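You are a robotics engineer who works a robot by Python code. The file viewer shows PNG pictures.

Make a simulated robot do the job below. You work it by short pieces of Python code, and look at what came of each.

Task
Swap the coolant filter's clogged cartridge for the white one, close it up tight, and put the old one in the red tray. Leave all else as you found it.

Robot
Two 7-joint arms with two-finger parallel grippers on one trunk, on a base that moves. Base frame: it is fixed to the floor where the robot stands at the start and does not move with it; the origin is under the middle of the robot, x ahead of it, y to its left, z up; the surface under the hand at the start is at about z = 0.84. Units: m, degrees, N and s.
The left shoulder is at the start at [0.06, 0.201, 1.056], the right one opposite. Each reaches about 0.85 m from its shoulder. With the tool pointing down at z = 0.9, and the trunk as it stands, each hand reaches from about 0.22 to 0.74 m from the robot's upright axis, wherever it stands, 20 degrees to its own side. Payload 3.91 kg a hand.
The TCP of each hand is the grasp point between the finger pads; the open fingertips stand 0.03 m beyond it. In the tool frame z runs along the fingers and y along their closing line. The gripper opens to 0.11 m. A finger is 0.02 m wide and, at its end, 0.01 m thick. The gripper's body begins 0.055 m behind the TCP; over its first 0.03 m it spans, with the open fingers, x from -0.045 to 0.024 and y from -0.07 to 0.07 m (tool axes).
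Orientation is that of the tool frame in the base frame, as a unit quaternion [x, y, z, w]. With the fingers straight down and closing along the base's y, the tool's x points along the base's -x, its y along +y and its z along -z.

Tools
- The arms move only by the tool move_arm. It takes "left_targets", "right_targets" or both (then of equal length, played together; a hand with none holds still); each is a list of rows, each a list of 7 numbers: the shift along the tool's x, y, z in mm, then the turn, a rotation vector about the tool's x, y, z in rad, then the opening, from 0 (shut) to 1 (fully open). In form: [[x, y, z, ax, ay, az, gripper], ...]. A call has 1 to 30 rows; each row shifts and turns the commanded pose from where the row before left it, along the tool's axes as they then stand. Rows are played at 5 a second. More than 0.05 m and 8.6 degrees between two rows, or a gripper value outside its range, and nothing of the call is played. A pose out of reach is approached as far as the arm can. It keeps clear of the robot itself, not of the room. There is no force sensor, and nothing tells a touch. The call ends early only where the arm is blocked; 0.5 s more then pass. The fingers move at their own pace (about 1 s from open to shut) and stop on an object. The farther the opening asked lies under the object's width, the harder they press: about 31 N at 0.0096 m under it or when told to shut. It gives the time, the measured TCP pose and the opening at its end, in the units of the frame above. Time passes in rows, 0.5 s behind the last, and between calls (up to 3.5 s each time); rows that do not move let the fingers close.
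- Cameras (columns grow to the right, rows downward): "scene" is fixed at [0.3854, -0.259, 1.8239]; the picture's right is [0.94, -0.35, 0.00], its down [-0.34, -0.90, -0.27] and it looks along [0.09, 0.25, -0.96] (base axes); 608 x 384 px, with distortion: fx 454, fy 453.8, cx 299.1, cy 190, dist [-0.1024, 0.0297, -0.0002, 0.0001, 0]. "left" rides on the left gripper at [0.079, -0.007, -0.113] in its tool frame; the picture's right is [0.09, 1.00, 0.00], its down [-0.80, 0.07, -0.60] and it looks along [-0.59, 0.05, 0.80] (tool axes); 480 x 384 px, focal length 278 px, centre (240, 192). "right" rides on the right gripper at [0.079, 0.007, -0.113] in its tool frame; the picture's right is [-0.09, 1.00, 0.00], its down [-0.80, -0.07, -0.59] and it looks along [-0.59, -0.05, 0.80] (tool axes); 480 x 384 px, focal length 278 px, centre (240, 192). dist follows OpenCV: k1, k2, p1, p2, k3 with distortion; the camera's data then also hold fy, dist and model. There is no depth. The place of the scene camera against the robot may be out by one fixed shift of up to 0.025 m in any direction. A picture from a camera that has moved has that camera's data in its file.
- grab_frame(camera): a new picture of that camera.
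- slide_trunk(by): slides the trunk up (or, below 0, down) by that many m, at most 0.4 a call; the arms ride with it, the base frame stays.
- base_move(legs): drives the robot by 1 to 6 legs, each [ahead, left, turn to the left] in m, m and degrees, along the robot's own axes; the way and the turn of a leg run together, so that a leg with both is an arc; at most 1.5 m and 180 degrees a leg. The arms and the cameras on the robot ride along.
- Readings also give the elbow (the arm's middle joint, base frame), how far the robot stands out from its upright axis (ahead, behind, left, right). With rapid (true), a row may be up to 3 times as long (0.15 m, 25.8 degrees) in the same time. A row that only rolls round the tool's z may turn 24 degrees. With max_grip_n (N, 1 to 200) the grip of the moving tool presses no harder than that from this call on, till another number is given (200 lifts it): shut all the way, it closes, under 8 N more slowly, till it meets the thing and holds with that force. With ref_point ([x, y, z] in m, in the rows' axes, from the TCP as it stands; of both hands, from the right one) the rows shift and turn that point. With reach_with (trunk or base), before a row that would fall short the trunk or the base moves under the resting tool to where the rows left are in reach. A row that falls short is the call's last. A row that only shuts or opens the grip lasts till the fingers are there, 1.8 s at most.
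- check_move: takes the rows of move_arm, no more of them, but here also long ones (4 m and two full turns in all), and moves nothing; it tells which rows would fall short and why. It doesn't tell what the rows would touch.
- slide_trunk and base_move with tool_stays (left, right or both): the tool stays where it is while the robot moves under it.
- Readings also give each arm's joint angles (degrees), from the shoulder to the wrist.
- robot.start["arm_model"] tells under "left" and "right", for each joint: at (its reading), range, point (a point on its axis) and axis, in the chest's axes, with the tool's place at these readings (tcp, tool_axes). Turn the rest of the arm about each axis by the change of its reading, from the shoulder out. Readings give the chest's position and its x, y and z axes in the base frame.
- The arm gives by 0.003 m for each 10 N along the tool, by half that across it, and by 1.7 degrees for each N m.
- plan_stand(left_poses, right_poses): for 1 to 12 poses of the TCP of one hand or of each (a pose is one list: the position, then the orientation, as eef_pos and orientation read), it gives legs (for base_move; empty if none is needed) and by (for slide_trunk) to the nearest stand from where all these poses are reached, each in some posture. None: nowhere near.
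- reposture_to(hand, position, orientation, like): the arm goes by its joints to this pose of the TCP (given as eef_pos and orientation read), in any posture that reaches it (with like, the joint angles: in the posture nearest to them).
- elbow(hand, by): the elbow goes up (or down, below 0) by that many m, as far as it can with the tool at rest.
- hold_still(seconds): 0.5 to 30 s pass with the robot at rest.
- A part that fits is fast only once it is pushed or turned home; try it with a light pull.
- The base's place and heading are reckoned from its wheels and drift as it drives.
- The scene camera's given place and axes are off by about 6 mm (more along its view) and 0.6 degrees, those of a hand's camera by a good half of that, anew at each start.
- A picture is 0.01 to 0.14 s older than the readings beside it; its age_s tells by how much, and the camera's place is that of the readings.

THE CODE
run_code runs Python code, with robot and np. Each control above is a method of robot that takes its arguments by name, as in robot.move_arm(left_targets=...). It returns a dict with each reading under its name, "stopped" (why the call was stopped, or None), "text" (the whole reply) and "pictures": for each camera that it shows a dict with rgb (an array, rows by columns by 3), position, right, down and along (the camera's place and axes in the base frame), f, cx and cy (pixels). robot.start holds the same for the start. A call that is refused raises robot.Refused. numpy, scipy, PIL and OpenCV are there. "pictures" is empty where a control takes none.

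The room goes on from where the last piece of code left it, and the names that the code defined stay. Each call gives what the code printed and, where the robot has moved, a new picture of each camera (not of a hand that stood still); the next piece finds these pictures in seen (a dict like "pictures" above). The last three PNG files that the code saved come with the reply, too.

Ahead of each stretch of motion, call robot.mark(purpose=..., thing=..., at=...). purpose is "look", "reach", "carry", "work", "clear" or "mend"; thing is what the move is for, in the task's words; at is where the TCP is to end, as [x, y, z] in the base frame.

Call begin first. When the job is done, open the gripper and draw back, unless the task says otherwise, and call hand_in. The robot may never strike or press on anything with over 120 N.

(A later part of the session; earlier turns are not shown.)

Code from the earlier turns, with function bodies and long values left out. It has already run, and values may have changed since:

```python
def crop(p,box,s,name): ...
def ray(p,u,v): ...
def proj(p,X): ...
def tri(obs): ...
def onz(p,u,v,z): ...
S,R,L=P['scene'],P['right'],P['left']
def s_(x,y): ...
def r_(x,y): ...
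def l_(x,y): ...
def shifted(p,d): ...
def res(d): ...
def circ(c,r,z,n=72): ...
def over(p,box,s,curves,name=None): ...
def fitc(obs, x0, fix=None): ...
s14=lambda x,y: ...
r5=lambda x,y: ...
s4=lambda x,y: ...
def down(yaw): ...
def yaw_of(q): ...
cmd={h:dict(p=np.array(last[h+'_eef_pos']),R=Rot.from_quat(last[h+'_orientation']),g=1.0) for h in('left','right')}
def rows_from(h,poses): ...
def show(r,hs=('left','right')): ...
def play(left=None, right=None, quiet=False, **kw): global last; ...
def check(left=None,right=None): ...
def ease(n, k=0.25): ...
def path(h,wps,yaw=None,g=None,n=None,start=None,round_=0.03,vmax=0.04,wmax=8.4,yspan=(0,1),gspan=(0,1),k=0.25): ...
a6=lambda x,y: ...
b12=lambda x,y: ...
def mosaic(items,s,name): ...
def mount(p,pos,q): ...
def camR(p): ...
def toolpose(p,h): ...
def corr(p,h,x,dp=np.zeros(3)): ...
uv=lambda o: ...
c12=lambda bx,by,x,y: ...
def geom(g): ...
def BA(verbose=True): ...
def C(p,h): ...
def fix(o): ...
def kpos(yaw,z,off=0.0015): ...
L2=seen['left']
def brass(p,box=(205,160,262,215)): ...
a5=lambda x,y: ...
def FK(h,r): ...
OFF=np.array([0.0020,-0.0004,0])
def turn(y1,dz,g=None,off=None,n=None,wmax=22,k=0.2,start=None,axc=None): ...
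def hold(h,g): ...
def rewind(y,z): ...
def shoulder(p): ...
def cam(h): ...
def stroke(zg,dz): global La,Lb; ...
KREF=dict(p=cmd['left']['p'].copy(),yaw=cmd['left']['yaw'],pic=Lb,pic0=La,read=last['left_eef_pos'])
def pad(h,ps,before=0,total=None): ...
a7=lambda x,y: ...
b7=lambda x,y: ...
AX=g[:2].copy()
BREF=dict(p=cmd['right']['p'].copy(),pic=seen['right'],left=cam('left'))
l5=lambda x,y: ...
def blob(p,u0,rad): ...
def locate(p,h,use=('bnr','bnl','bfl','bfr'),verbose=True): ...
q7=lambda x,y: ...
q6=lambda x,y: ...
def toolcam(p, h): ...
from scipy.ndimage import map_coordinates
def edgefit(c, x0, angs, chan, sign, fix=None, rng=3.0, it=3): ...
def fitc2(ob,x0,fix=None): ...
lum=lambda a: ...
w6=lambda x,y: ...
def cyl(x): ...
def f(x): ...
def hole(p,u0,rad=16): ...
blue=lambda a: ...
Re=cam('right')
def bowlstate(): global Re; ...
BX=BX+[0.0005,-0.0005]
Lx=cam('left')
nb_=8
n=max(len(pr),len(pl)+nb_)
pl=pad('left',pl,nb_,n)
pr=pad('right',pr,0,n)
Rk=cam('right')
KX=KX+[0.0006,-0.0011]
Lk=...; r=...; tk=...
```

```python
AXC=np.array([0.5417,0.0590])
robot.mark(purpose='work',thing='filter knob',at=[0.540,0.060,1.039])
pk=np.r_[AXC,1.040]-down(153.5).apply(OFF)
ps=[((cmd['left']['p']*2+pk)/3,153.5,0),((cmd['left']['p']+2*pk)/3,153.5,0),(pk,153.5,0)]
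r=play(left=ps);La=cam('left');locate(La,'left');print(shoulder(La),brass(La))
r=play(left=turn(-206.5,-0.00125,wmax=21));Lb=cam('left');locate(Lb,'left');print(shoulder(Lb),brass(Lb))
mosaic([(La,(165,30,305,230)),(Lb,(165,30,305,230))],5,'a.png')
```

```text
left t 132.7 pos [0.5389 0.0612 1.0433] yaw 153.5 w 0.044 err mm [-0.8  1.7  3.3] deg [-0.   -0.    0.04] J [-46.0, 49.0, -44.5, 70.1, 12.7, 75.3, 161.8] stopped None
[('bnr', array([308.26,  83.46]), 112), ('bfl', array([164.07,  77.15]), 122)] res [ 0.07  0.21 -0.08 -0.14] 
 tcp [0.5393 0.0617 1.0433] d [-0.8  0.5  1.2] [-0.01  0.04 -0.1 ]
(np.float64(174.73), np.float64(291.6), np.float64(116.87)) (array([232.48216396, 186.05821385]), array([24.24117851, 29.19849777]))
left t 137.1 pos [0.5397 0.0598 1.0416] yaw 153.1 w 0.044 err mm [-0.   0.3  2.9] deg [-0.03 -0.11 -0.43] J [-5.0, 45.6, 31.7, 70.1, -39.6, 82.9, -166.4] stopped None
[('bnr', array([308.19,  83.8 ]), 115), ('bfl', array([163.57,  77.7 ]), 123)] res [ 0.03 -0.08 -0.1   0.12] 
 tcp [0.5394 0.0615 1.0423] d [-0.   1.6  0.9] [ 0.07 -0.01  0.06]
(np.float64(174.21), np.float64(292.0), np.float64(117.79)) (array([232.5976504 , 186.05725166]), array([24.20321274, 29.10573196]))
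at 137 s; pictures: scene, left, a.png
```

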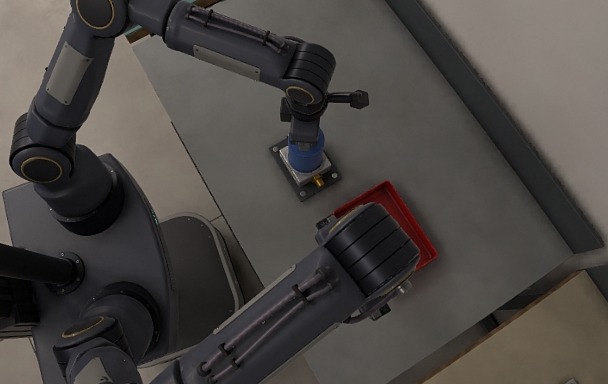

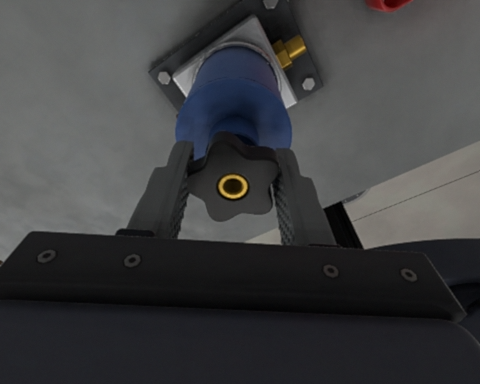

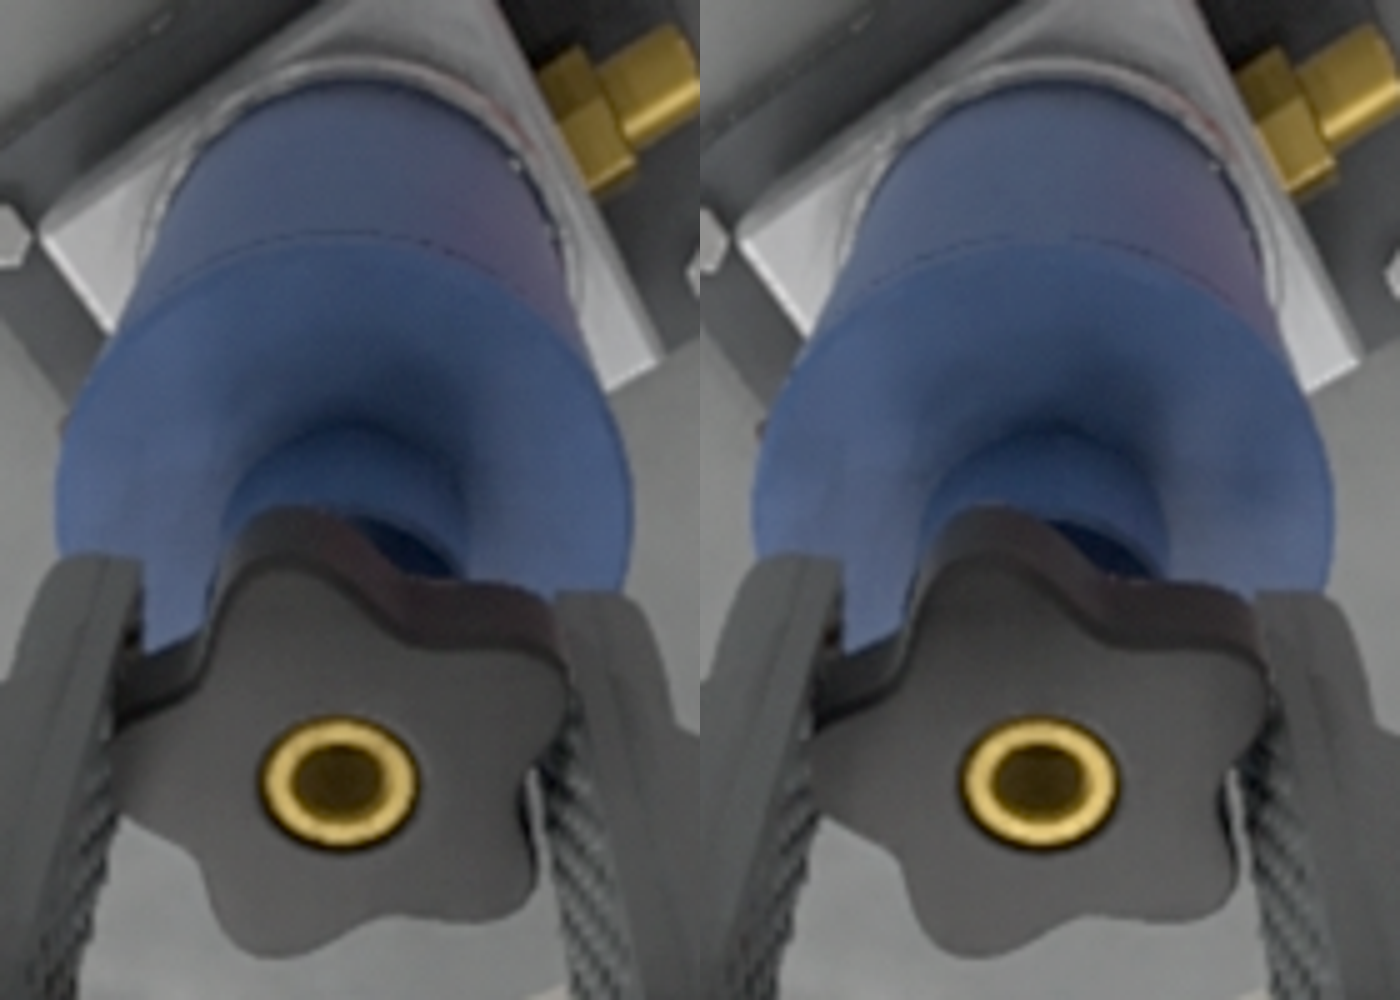

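```python
def stroke_in(zg,y0,y1,dz):
    global La,Lb
    r=rewind(y0,zg);La=cam('left');locate(La,'left');print(shoulder(La),brass(La))
    assert 0.042<r['left_width']<0.047
    r=play(left=turn(y1,dz,wmax=22));Lb=cam('left');locate(Lb,'left');print(shoulder(Lb),brass(Lb))
    mosaic([(La,(165,30,305,230)),(Lb,(165,30,305,230))],5,'a.png');return r
robot.mark(purpose='work',thing='filter knob',at=[0.540,0.060,1.037])
r=stroke_in(1.0392,153.5,-206.5,-0.0015)
assert abs(yaw_of(r['left_orientation'])-153.5)<1.0
r=stroke_in(1.0378,153.5,-206.5,-0.0015)
```

```text
left t 142.9 pos [0.5397 0.0619 1.0399] yaw 153.5 w 0.044 err mm [-0.   2.4  0.7] deg [0.03 0.11 0.01] J [-45.7, 49.1, -44.0, 70.1, 12.6, 75.1, 161.8] stopped None
[('bnr', array([308.58,  83.91]), 120), ('bfl', array([163.19,  77.7 ]), 125)] res [ 0.07  0.06 -0.07  0.03] 
 tcp [0.5395 0.0615 1.0406] d [-1.6  0.6  1.2] [ 0.02  0.05 -0.01]
(np.float64(173.73), np.float64(292.23), np.float64(118.5)) (array([232.3760241 , 188.17815582]), array([24.27820778, 29.39170074]))
left t 147.3 pos [0.5399 0.0603 1.0389] yaw 153.2 w 0.044 err mm [0.2 0.8 1.2] deg [ 0.03  0.11 -0.32] J [-4.8, 45.9, 32.0, 70.3, -39.9, 82.8, -166.4] stopped None
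[('bnr', array([308.71,  84.8 ]), 119), ('bfl', array([162.91,  77.66]), 125)] res [ 0.15 -0.44 -0.14  0.46] 
 tcp [0.5394 0.0611 1.0392] d [ 0.2 -0.1  1.4] [ 0.07 -0.04  0.28]
(np.float64(173.43), np.float64(292.5), np.float64(119.07)) (array([232.48595109, 188.14050267]), array([24.222826  , 29.40805054]))
left t 153.1 pos [0.5404 0.06   1.0392] yaw 153.5 w 0.044 err mm [0.7 0.5 1.4] deg [-0.03 -0.11  0.01] J [-45.7, 49.0, -43.9, 70.4, 12.4, 74.7, 162.0] stopped None
[('bnr', array([308.66,  85.41]), 117), ('bfl', array([163.15,  79.07]), 125)] res [ 0.06  0.11 -0.08 -0.03] 
 tcp [0.54   0.0616 1.0394] d [-0.9  1.   1.2] [ 0.03  0.03 -0.04]
(np.float64(173.6), np.float64(292.25), np.float64(118.65)) (array([232.257956  , 188.95075223]), array([24.13603592, 29.27637672]))
left t 157.5 pos [0.5381 0.061  1.0371] yaw 153.3 w 0.044 err mm [-1.6  1.5  0.8] deg [-0.03 -0.11 -0.21] J [-4.7, 45.8, 32.0, 70.6, -40.1, 82.5, -165.8] stopped None
[('bnr', array([309.05,  86.35]), 117), ('bfl', array([163.2 ,  79.01]), 124)] res [ 0.11 -0.27 -0.14  0.33] 
 tcp [0.5398 0.0611 1.0382] d [-0.3  0.8  1.5] [ 0.07 -0.01  0.18]
(np.float64(173.5), np.float64(292.64), np.float64(119.14)) (array([232.38564993, 188.86207459]), array([24.17001343, 29.31816483]))
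at 157 s; pictures: scene, left, a.png
```

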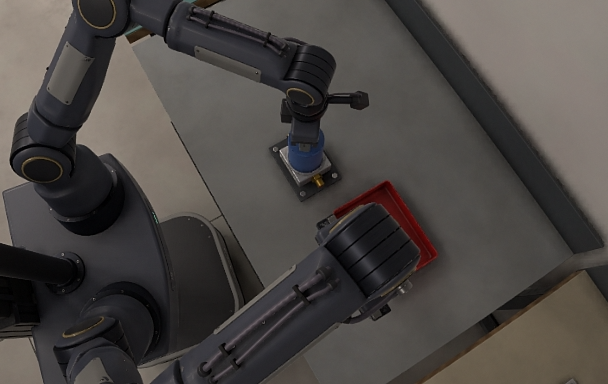

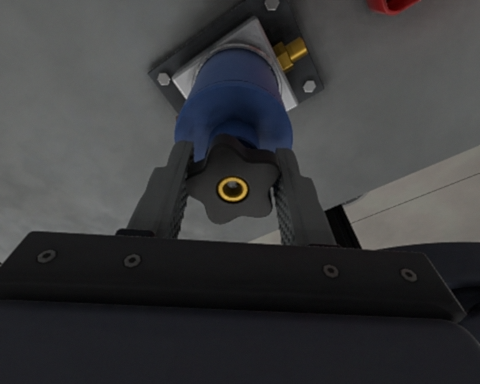

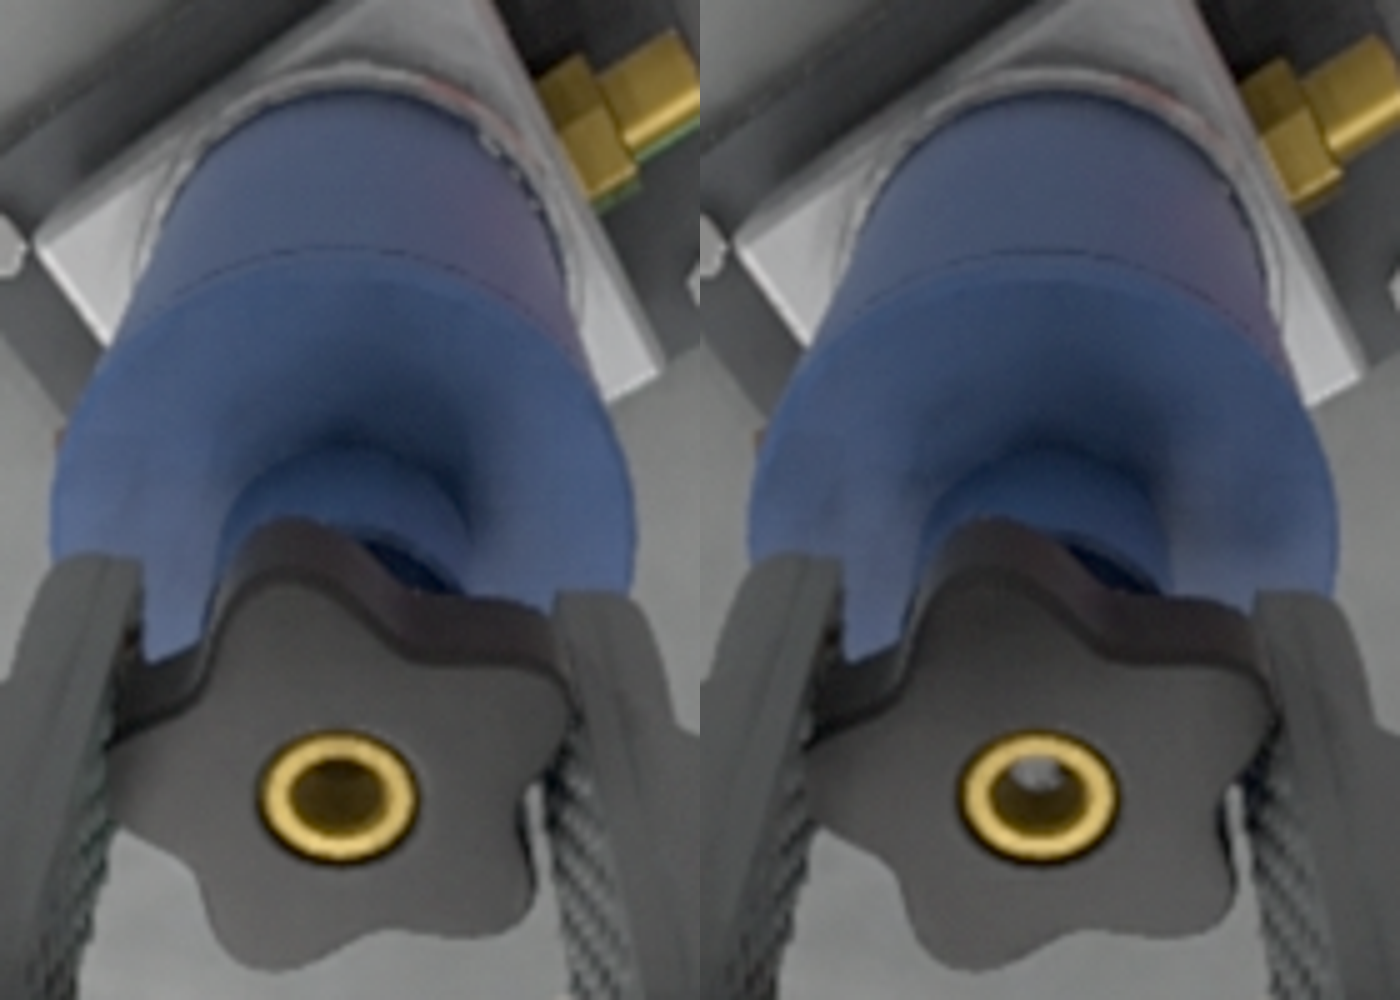

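```python
robot.mark(purpose='work',thing='filter knob',at=[0.540,0.060,1.035])
r=stroke_in(1.0362,153.5,-170.5,-0.0012)
mosaic([(L2,(210,165,255,210)),(Lb,(210,165,255,210))],14,'b.png')
locate(L2,'left')
```

```text
left t 163.2 pos [0.5394 0.0601 1.0356] yaw 153.8 w 0.044 err mm [-0.3  0.6 -0.6] deg [-0.11  0.03  0.26] J [-45.6, 49.1, -43.8, 70.7, 12.6, 74.5, 162.0] stopped None
[('bnr', array([308.72,  84.95]), 121), ('bfl', array([162.15,  78.09]), 126)] res [ 0.12  0.04 -0.11 -0.01] 
 tcp [0.5392 0.0618 1.0375] d [ 0.  -0.1  1.4] [-0.01  0.   -0.01]
(np.float64(172.67), np.float64(292.69), np.float64(120.03)) (array([232.45184232, 187.89111571]), array([24.41468239, 29.51093674]))
left t 167.2 pos [0.5395 0.0607 1.0349] yaw -170.4 w 0.044 err mm [-0.3  2.4 -0.1] deg [0.   0.   0.14] J [-8.1, 44.8, 25.6, 70.6, -35.7, 80.5, -132.0] stopped None
[('bnl', array([174.31, 115.29]), 46), ('bfl', array([171.64,  28.29]), 167), ('bfr', array([305.11,  40.64]), 158)] res [ 1.58  1.07 -0.71 -0.66 -0.57 -0.24] 
 tcp [0.5386 0.0592 1.0361] d [ 0.7 -1.3  0.4] [0.03 0.02 0.58]
(np.float64(172.11), np.float64(293.73), np.float64(121.62)) (array([232.47611177, 187.83568648]), array([24.46562767, 29.39796638]))
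[('bnl', array([175.17, 116.35]), 46), ('bfl', array([172.03,  29.44]), 164), ('bfr', array([305.64,  40.74]), 161)] res [ 1.36  0.92 -0.6  -0.85 -0.52  0.11] 
 tcp [0.5382 0.0592 1.0354] d [-0.2 -0.8  0.5] [0.02 0.04 0.32]
at 167 s; pictures: scene, left, a.png, b.png
```

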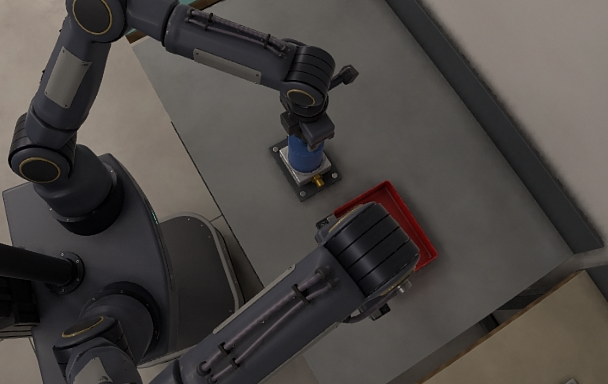

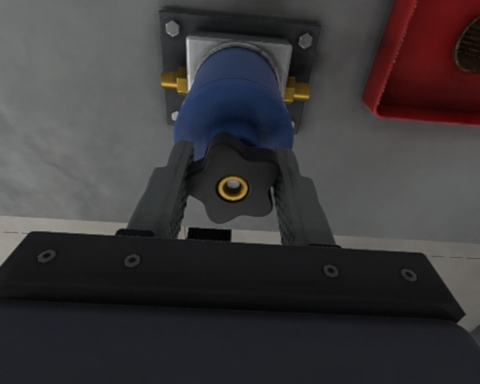

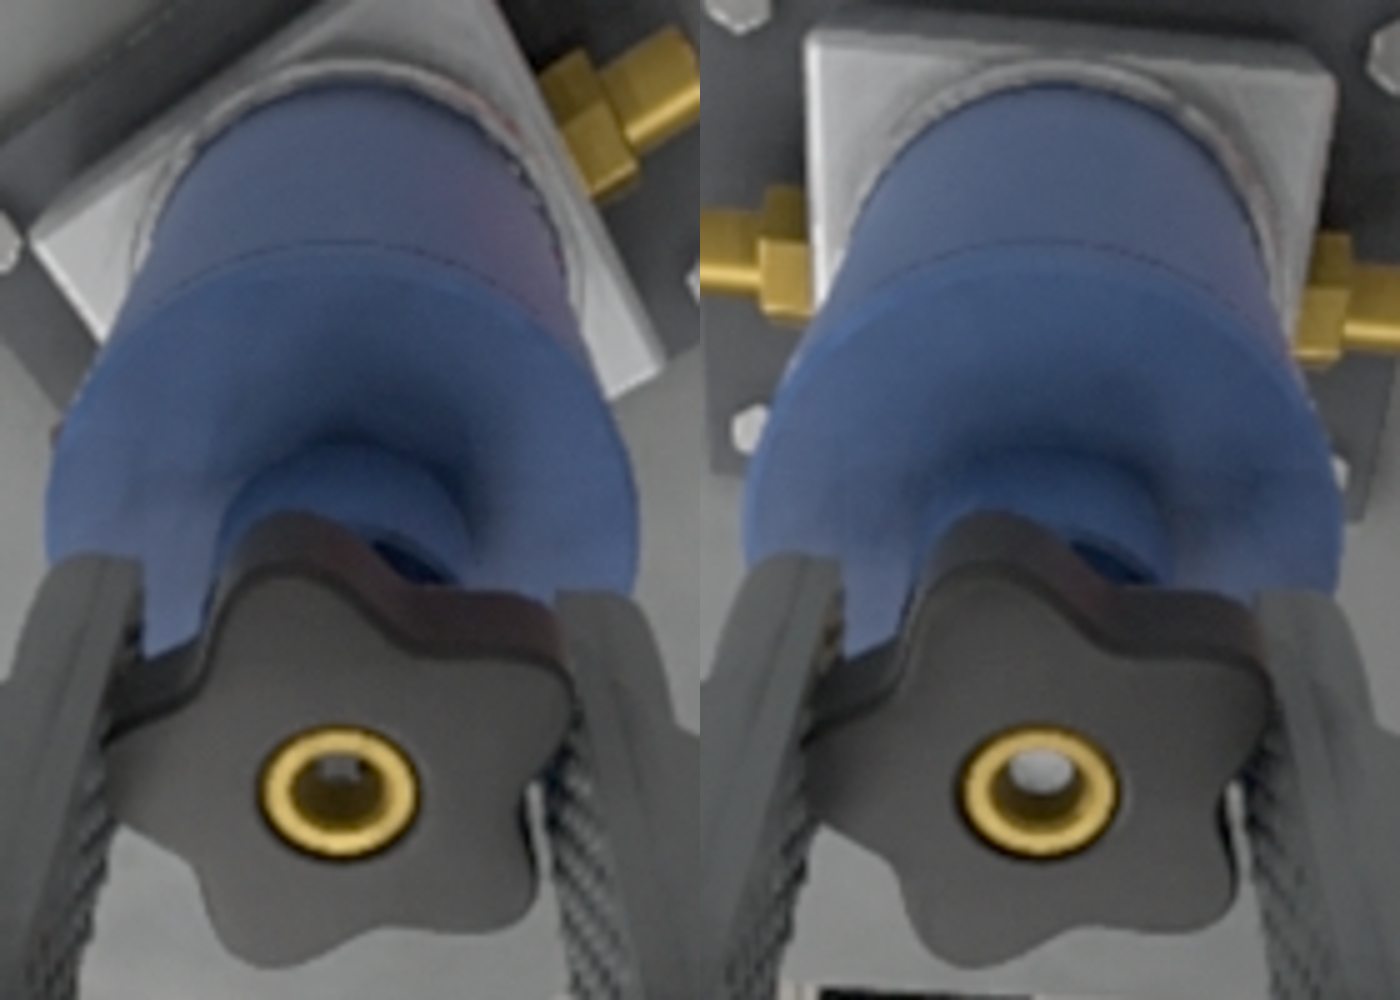

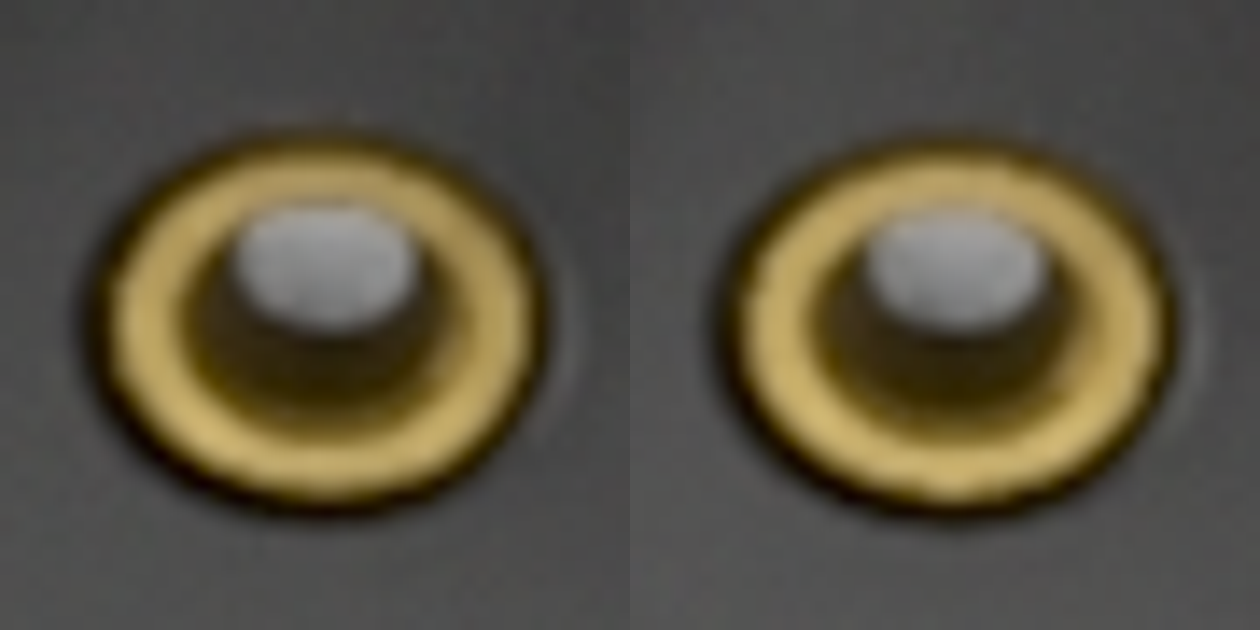

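```python
def lobes(p):
    # phase of the five-lobed outline in the hand picture, from the far lobes against the table
    tcl=toolcam(p,'left');u,_=brass(p);c0=onz(tcl,*u,0.0005);im=p['rgb'].astype(float).mean(2)
    A=np.arange(-50,51,1.0);rr=np.arange(0.014,0.028,0.0001);out=[]
    for a in np.radians(A):
        uvs=proj(tcl,np.stack([c0[0]+rr*np.cos(a),c0[1]+rr*np.sin(a),np.full(len(rr),0.0)],1))
        v=map_coordinates(im,[uvs[:,1],uvs[:,0]],order=1);d=v[8:]-v[:-8];out.append(rr[4+d.argmax()])
    out=np.array(out);X=np.stack([np.ones(len(A)),np.cos(5*np.radians(A)),np.sin(5*np.radians(A))],1);k=np.linalg.lstsq(X,out,rcond=None)[0]
    return round(float(np.degrees(np.arctan2(k[2],k[1]))/5),1),round(float(np.std(out-X@k)*1000),2)
print(lobes(L2),lobes(La),lobes(Lb))
Lprev=Lb
r=play(left=turn(-206.5,-0.0001,wmax=7));Lb=cam('left');print(lobes(Lb),brass(Lb))
mosaic([(Lprev,(165,100,305,230)),(Lb,(165,100,305,230))],5,'a.png')
```

```text
(18.4, 0.24) (-18.0, 0.28) (-17.9, 0.28)
left t 169.0 pos [0.5378 0.0614 1.0355] yaw 153.9 w 0.044 err mm [-1.9  1.9  0.6] deg [-0.2   0.16  0.37] J [-4.6, 46.1, 32.1, 70.5, -40.0, 82.4, -165.6] stopped None
(-18.2, 0.26) (array([232.54122922, 187.92930867]), array([24.3129921 , 29.54825592]))
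at 169 s; pictures: scene, left, a.png
```

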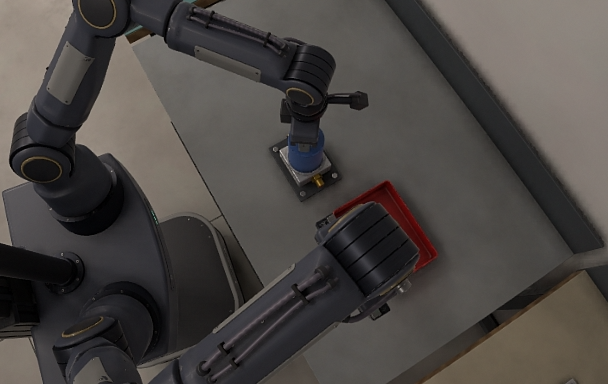

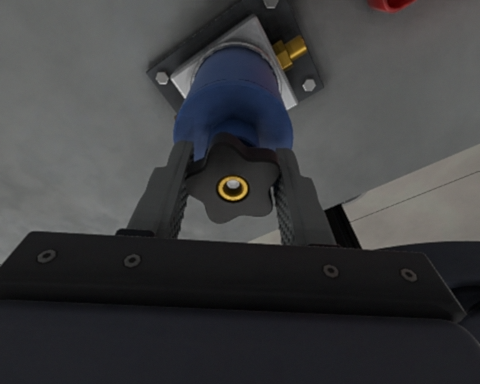

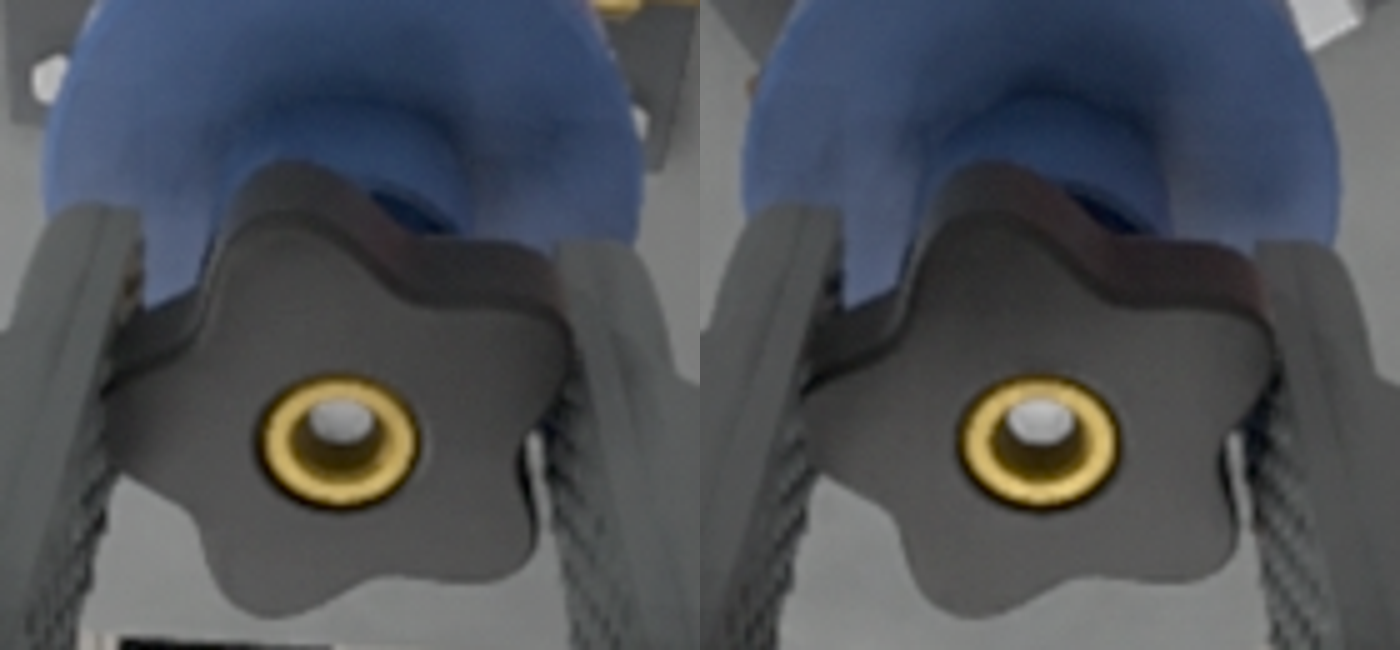

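```python
r=rewind(-62.5,1.0348);La=cam('left');print(lobes(La),brass(La),r['left_joint angles'][-1]);l0=lobes(La)[0]
for k in range(3):
    r=play(left=turn(cmd['left']['yaw']-15,0,wmax=6));Lb=cam('left')
    lag=((yaw_of(r['left_orientation'])-cmd['left']['yaw']+180)%360)-180;slip=lobes(Lb)[0]-l0
    print('turned',15*(k+1),'lag %.2f slip %.1f'%(lag,slip),brass(Lb))
    if lag>1.3 or abs(slip)>2: break
mosaic([(La,(165,30,305,230)),(Lb,(165,30,305,230))],5,'a.png')
```

```text
left t 172.7 pos [0.5429 0.0595 1.0352] yaw -62.5 w 0.044 err mm [-0.1  2.1  0.4] deg [-0.08  0.31 -0.02] J [-20.2, 43.3, 3.7, 69.4, -21.3, 76.7, -32.8] stopped None
(-17.6, 0.5) (array([232.40272514, 187.32200217]), array([24.87351799, 26.54131889])) -32.8
left t 173.6 pos [0.5425 0.0594 1.0352] yaw -76.6 w 0.044 err mm [-0.   2.3  0.4] deg [-0.04  0.32  0.9 ] J [-18.6, 43.4, 6.5, 69.4, -23.3, 77.1, -45.6] stopped None
turned 15 lag 0.90 slip 0.2 (array([232.17738095, 187.26389465]), array([24.61375046, 27.19509315]))
left t 174.6 pos [0.5412 0.0592 1.0355] yaw -91.0 w 0.0441 err mm [-0.8  2.2  0.7] deg [-0.24  0.25  1.53] J [-16.9, 43.3, 9.5, 69.8, -25.1, 77.3, -58.8] stopped None
turned 30 lag 1.53 slip 1.0 (array([231.99494477, 187.50467018]), array([24.1024456 , 27.72033119]))
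at 175 s; pictures: scene, left, a.png
```

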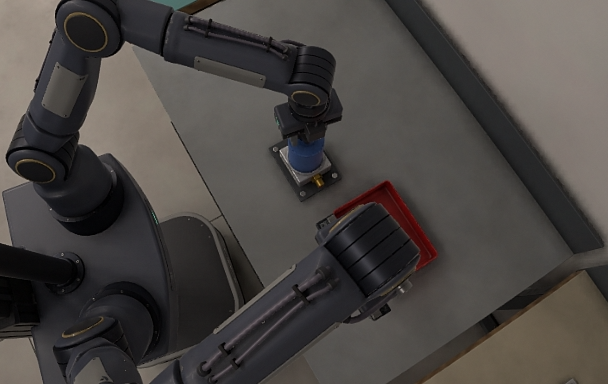

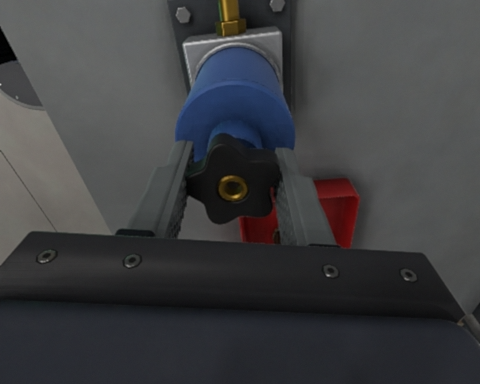

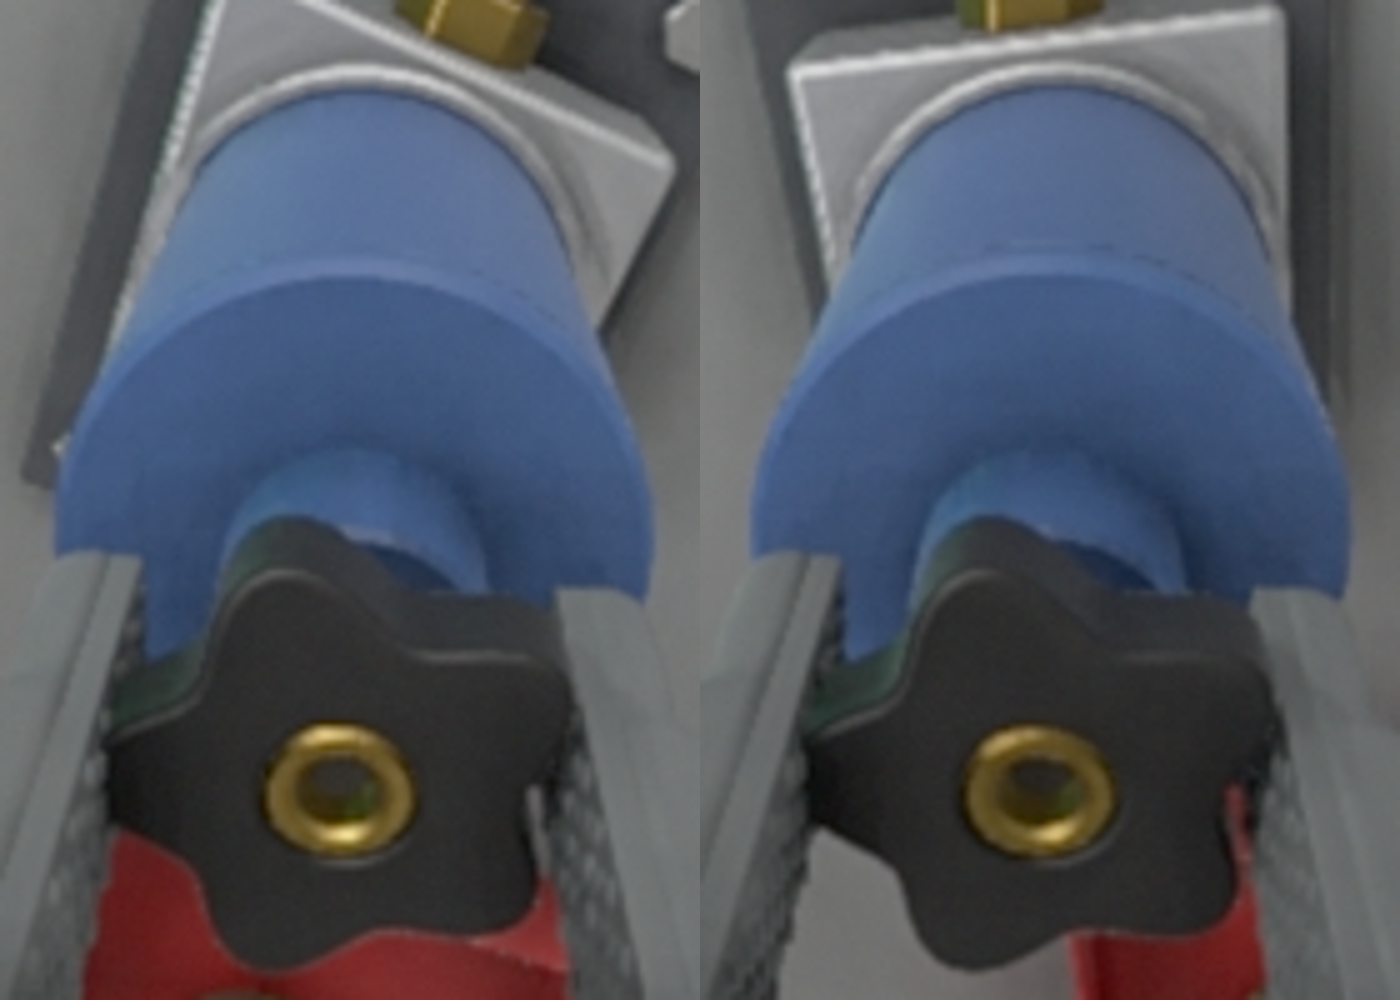

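```python
r=play(left=turn(cmd['left']['yaw']-9,0,wmax=4));Lc=cam('left')
lag=((yaw_of(r['left_orientation'])-cmd['left']['yaw']+180)%360)-180
print('lag %.2f slip %.1f'%(lag,lobes(Lc)[0]-l0),lobes(Lc),brass(Lc))
mosaic([(Lb,(165,30,305,230)),(Lc,(165,30,305,230))],5,'a.png')
```

```text
left t 175.5 pos [0.541  0.0594 1.0355] yaw -99.8 w 0.0441 err mm [-0.7  2.4  0.7] deg [-0.15  0.18  1.68] J [-16.0, 43.3, 11.2, 70.0, -26.3, 77.6, -66.8] stopped None
lag 1.68 slip 1.8 (-15.8, 0.53) (array([231.87631073, 187.74318886]), array([23.62105942, 27.37537003]))
at 175 s; pictures: scene, left, a.png
```

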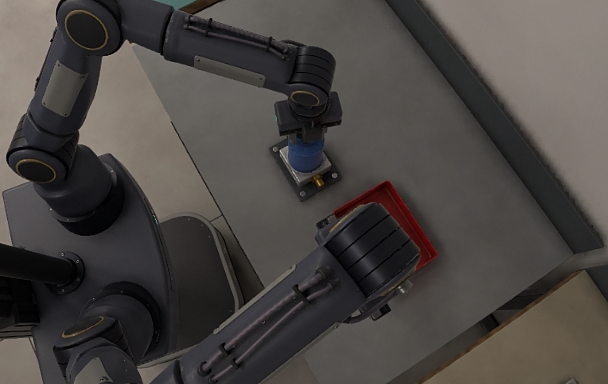

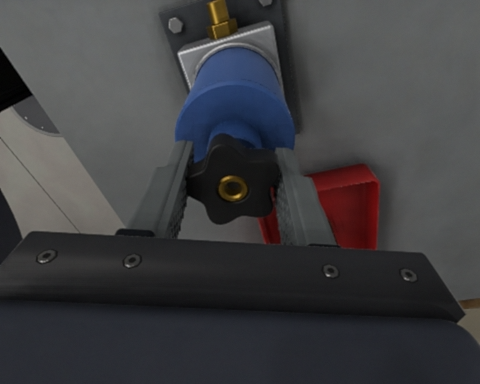

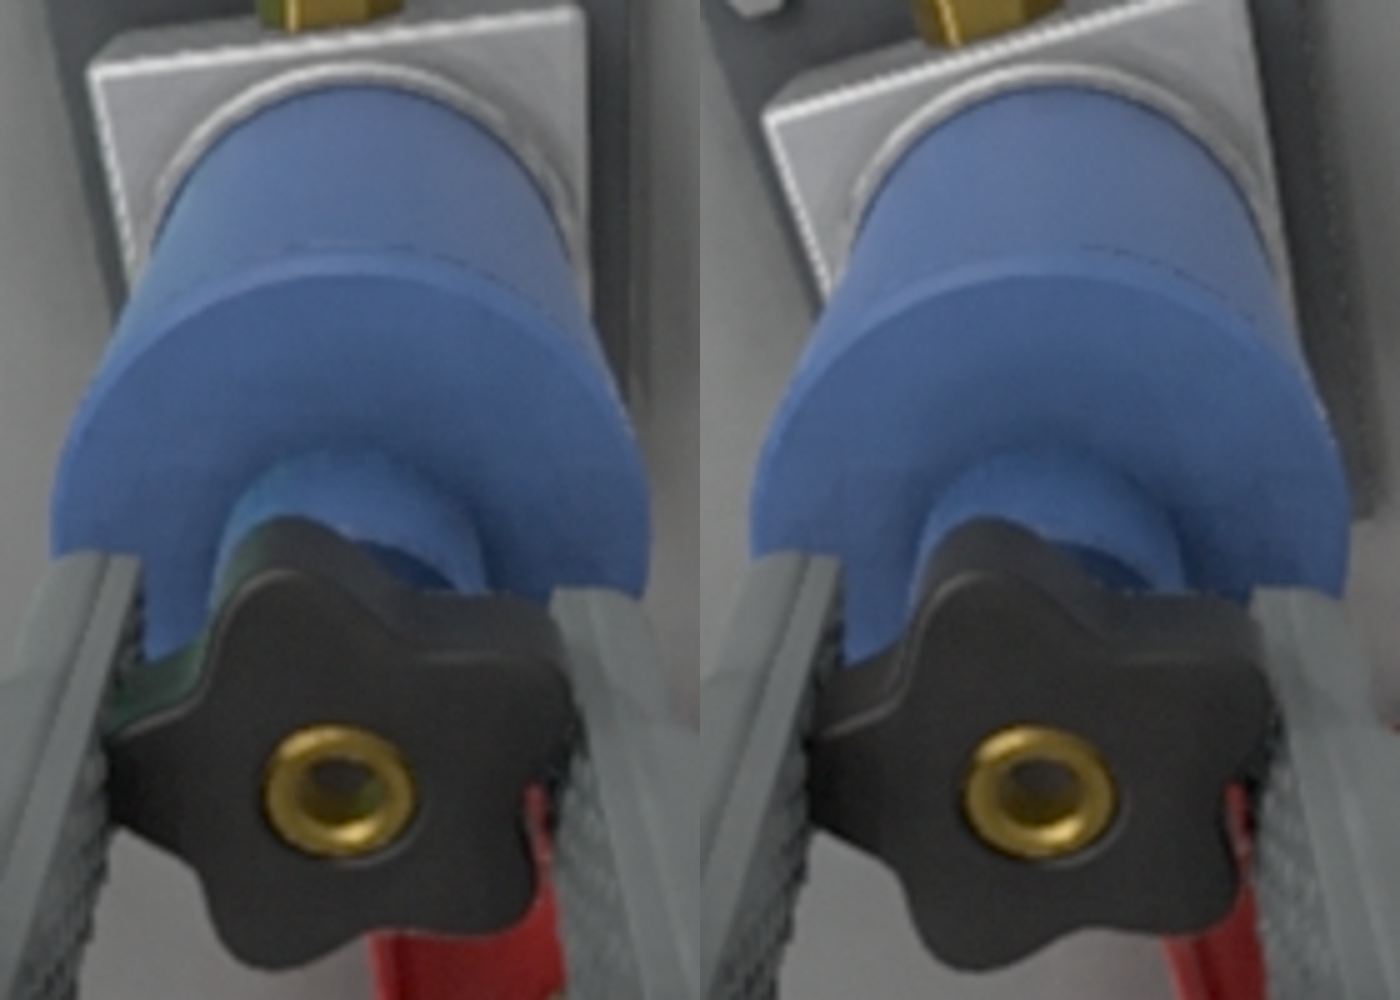

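```python
robot.mark(purpose='clear',thing='filter knob',at=[0.47,0.21,1.18])
p0=cmd['left']['p']
ps=hold('left',0.7)+path('left',[p0+[0,0,0.085],[0.47,0.21,1.18]],g=1.0,vmax=0.035,round_=0.035,start=(p0,cmd['left']['yaw'],0.7))
r=play(left=ps)
Sf=cam('scene');Rf=cam('right');Lf=cam('left')
mosaic([(S,(255,105,445,300)),(Sf,(255,105,445,300))],4,'a.png')
crop(Rf,(190,40,480,210),4,'b.png')
cf,_,_=locate(Lf,'left');u=proj(cf,[*AX,0.98])[0];print(u)
crop(Lf,(int(u[0]-70),max(0,int(u[1]-85)),int(u[0]+70),int(u[1]+65)),6,'c.png')
```

```text
left t 179.1 pos [0.4738 0.2137 1.1784] yaw -101.6 w 0.1084 err mm [ 3.8  3.7 -1.6] deg [-0.09 -0.07 -0.11] J [-6.0, 19.3, 11.3, 72.2, -23.0, 94.4, -85.4] stopped None
[('bnl', array([253.67, 118.91]), 47), ('bfl', array([304.96, 104.27]), 50)] res [-0.03  0.21  0.01 -0.09] 
 tcp [0.4735 0.2125 1.1787] d [-0.4 -1.4  0.7] [-0.1   0.03  0.01]
[298.98638109 187.5407202 ]
at 179 s; pictures: scene, left, a.png, b.png, c.png
```

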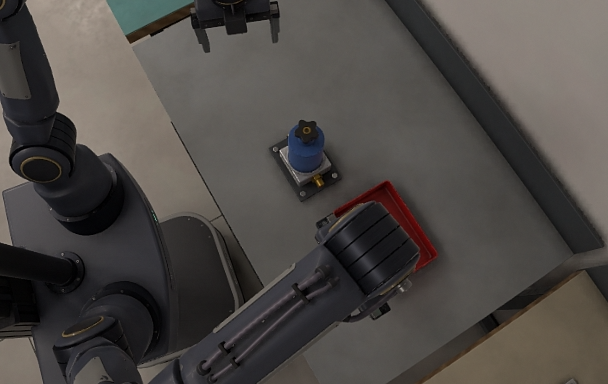

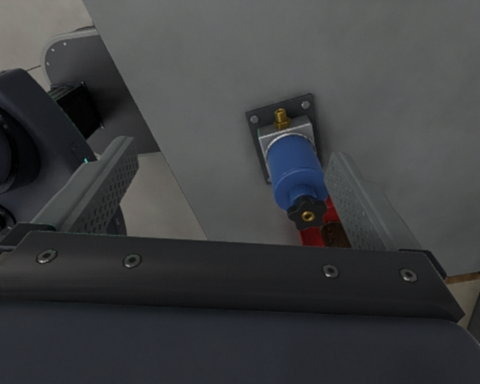

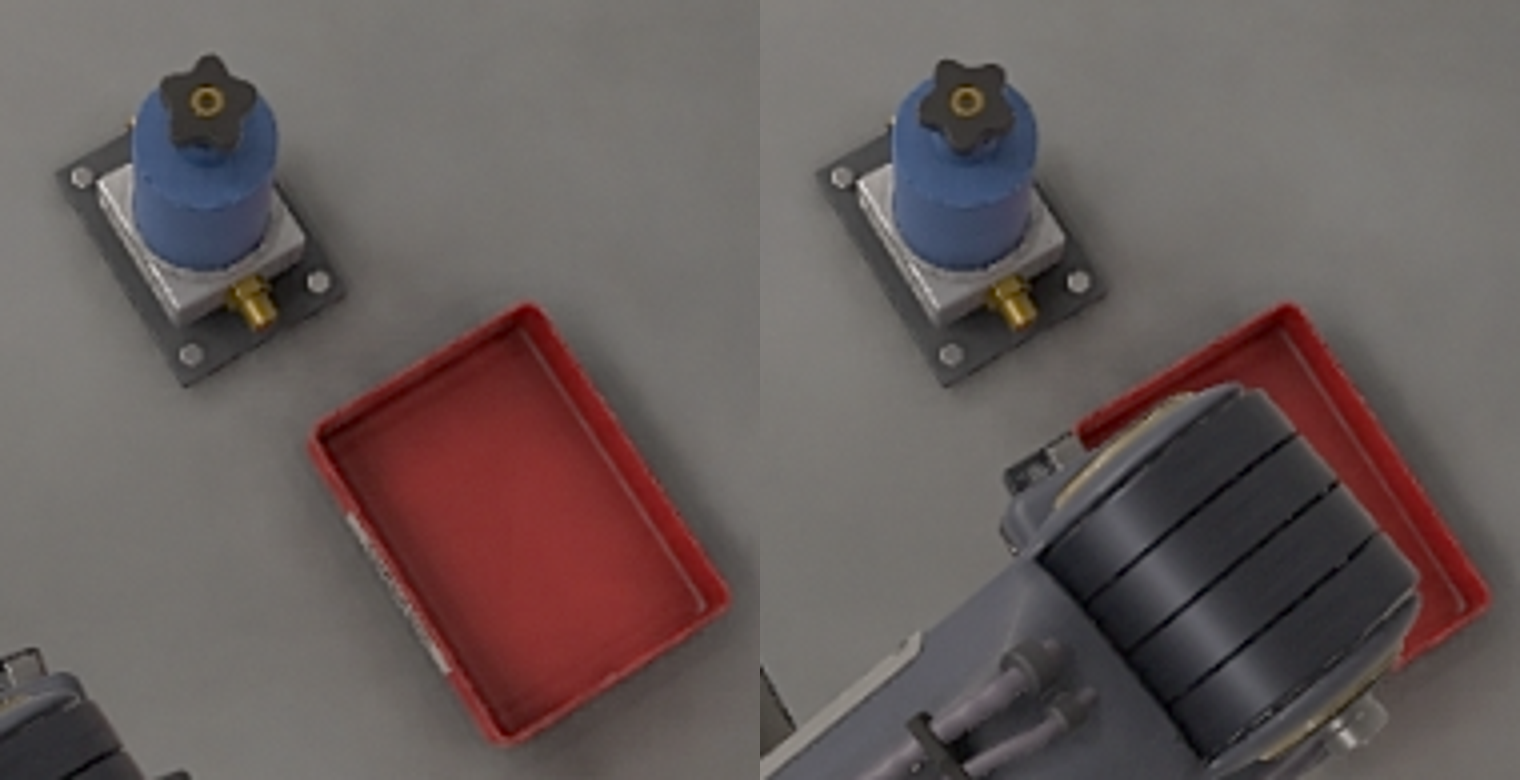

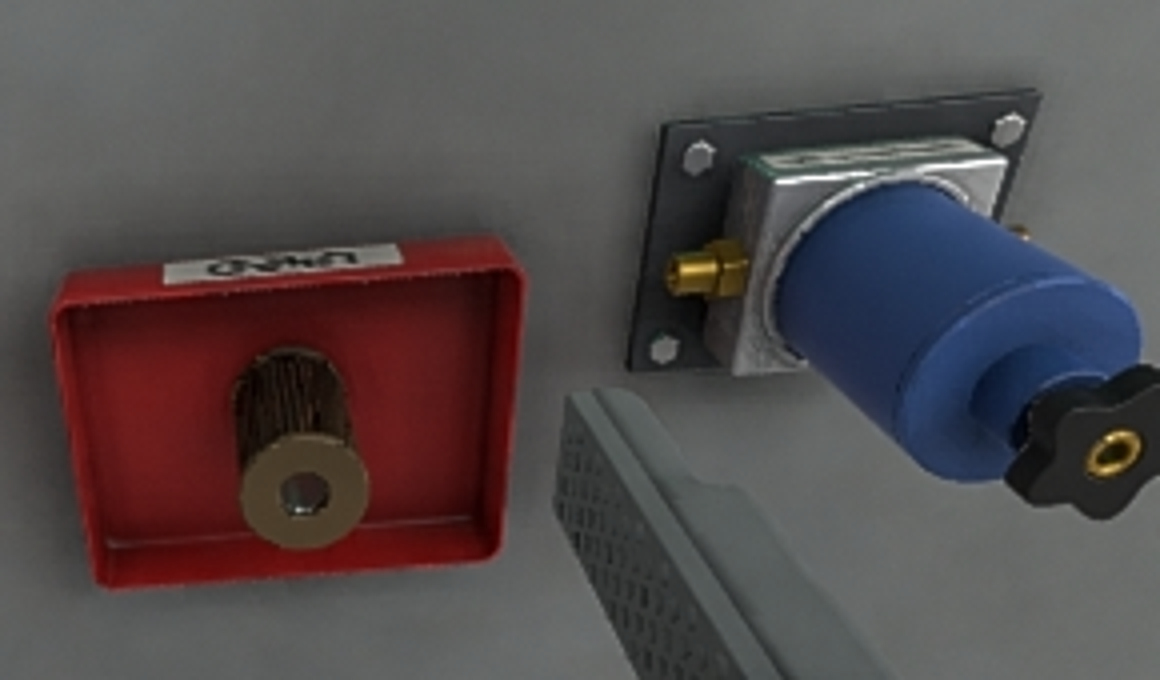

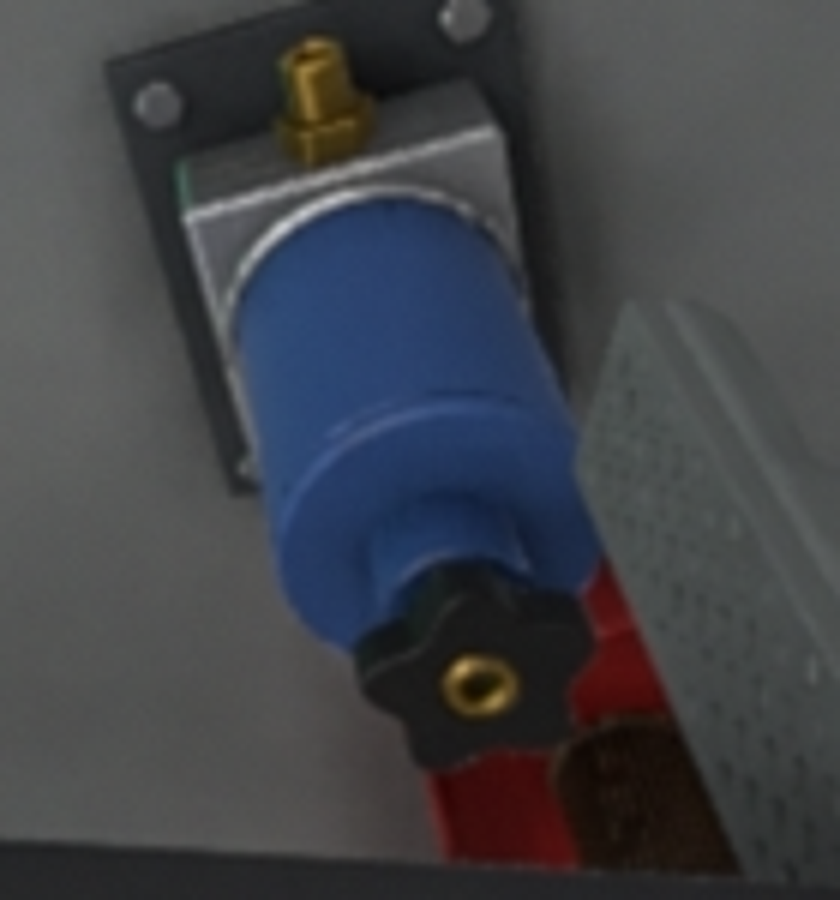

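Request:
hand_in()

```text
Handed in.
```

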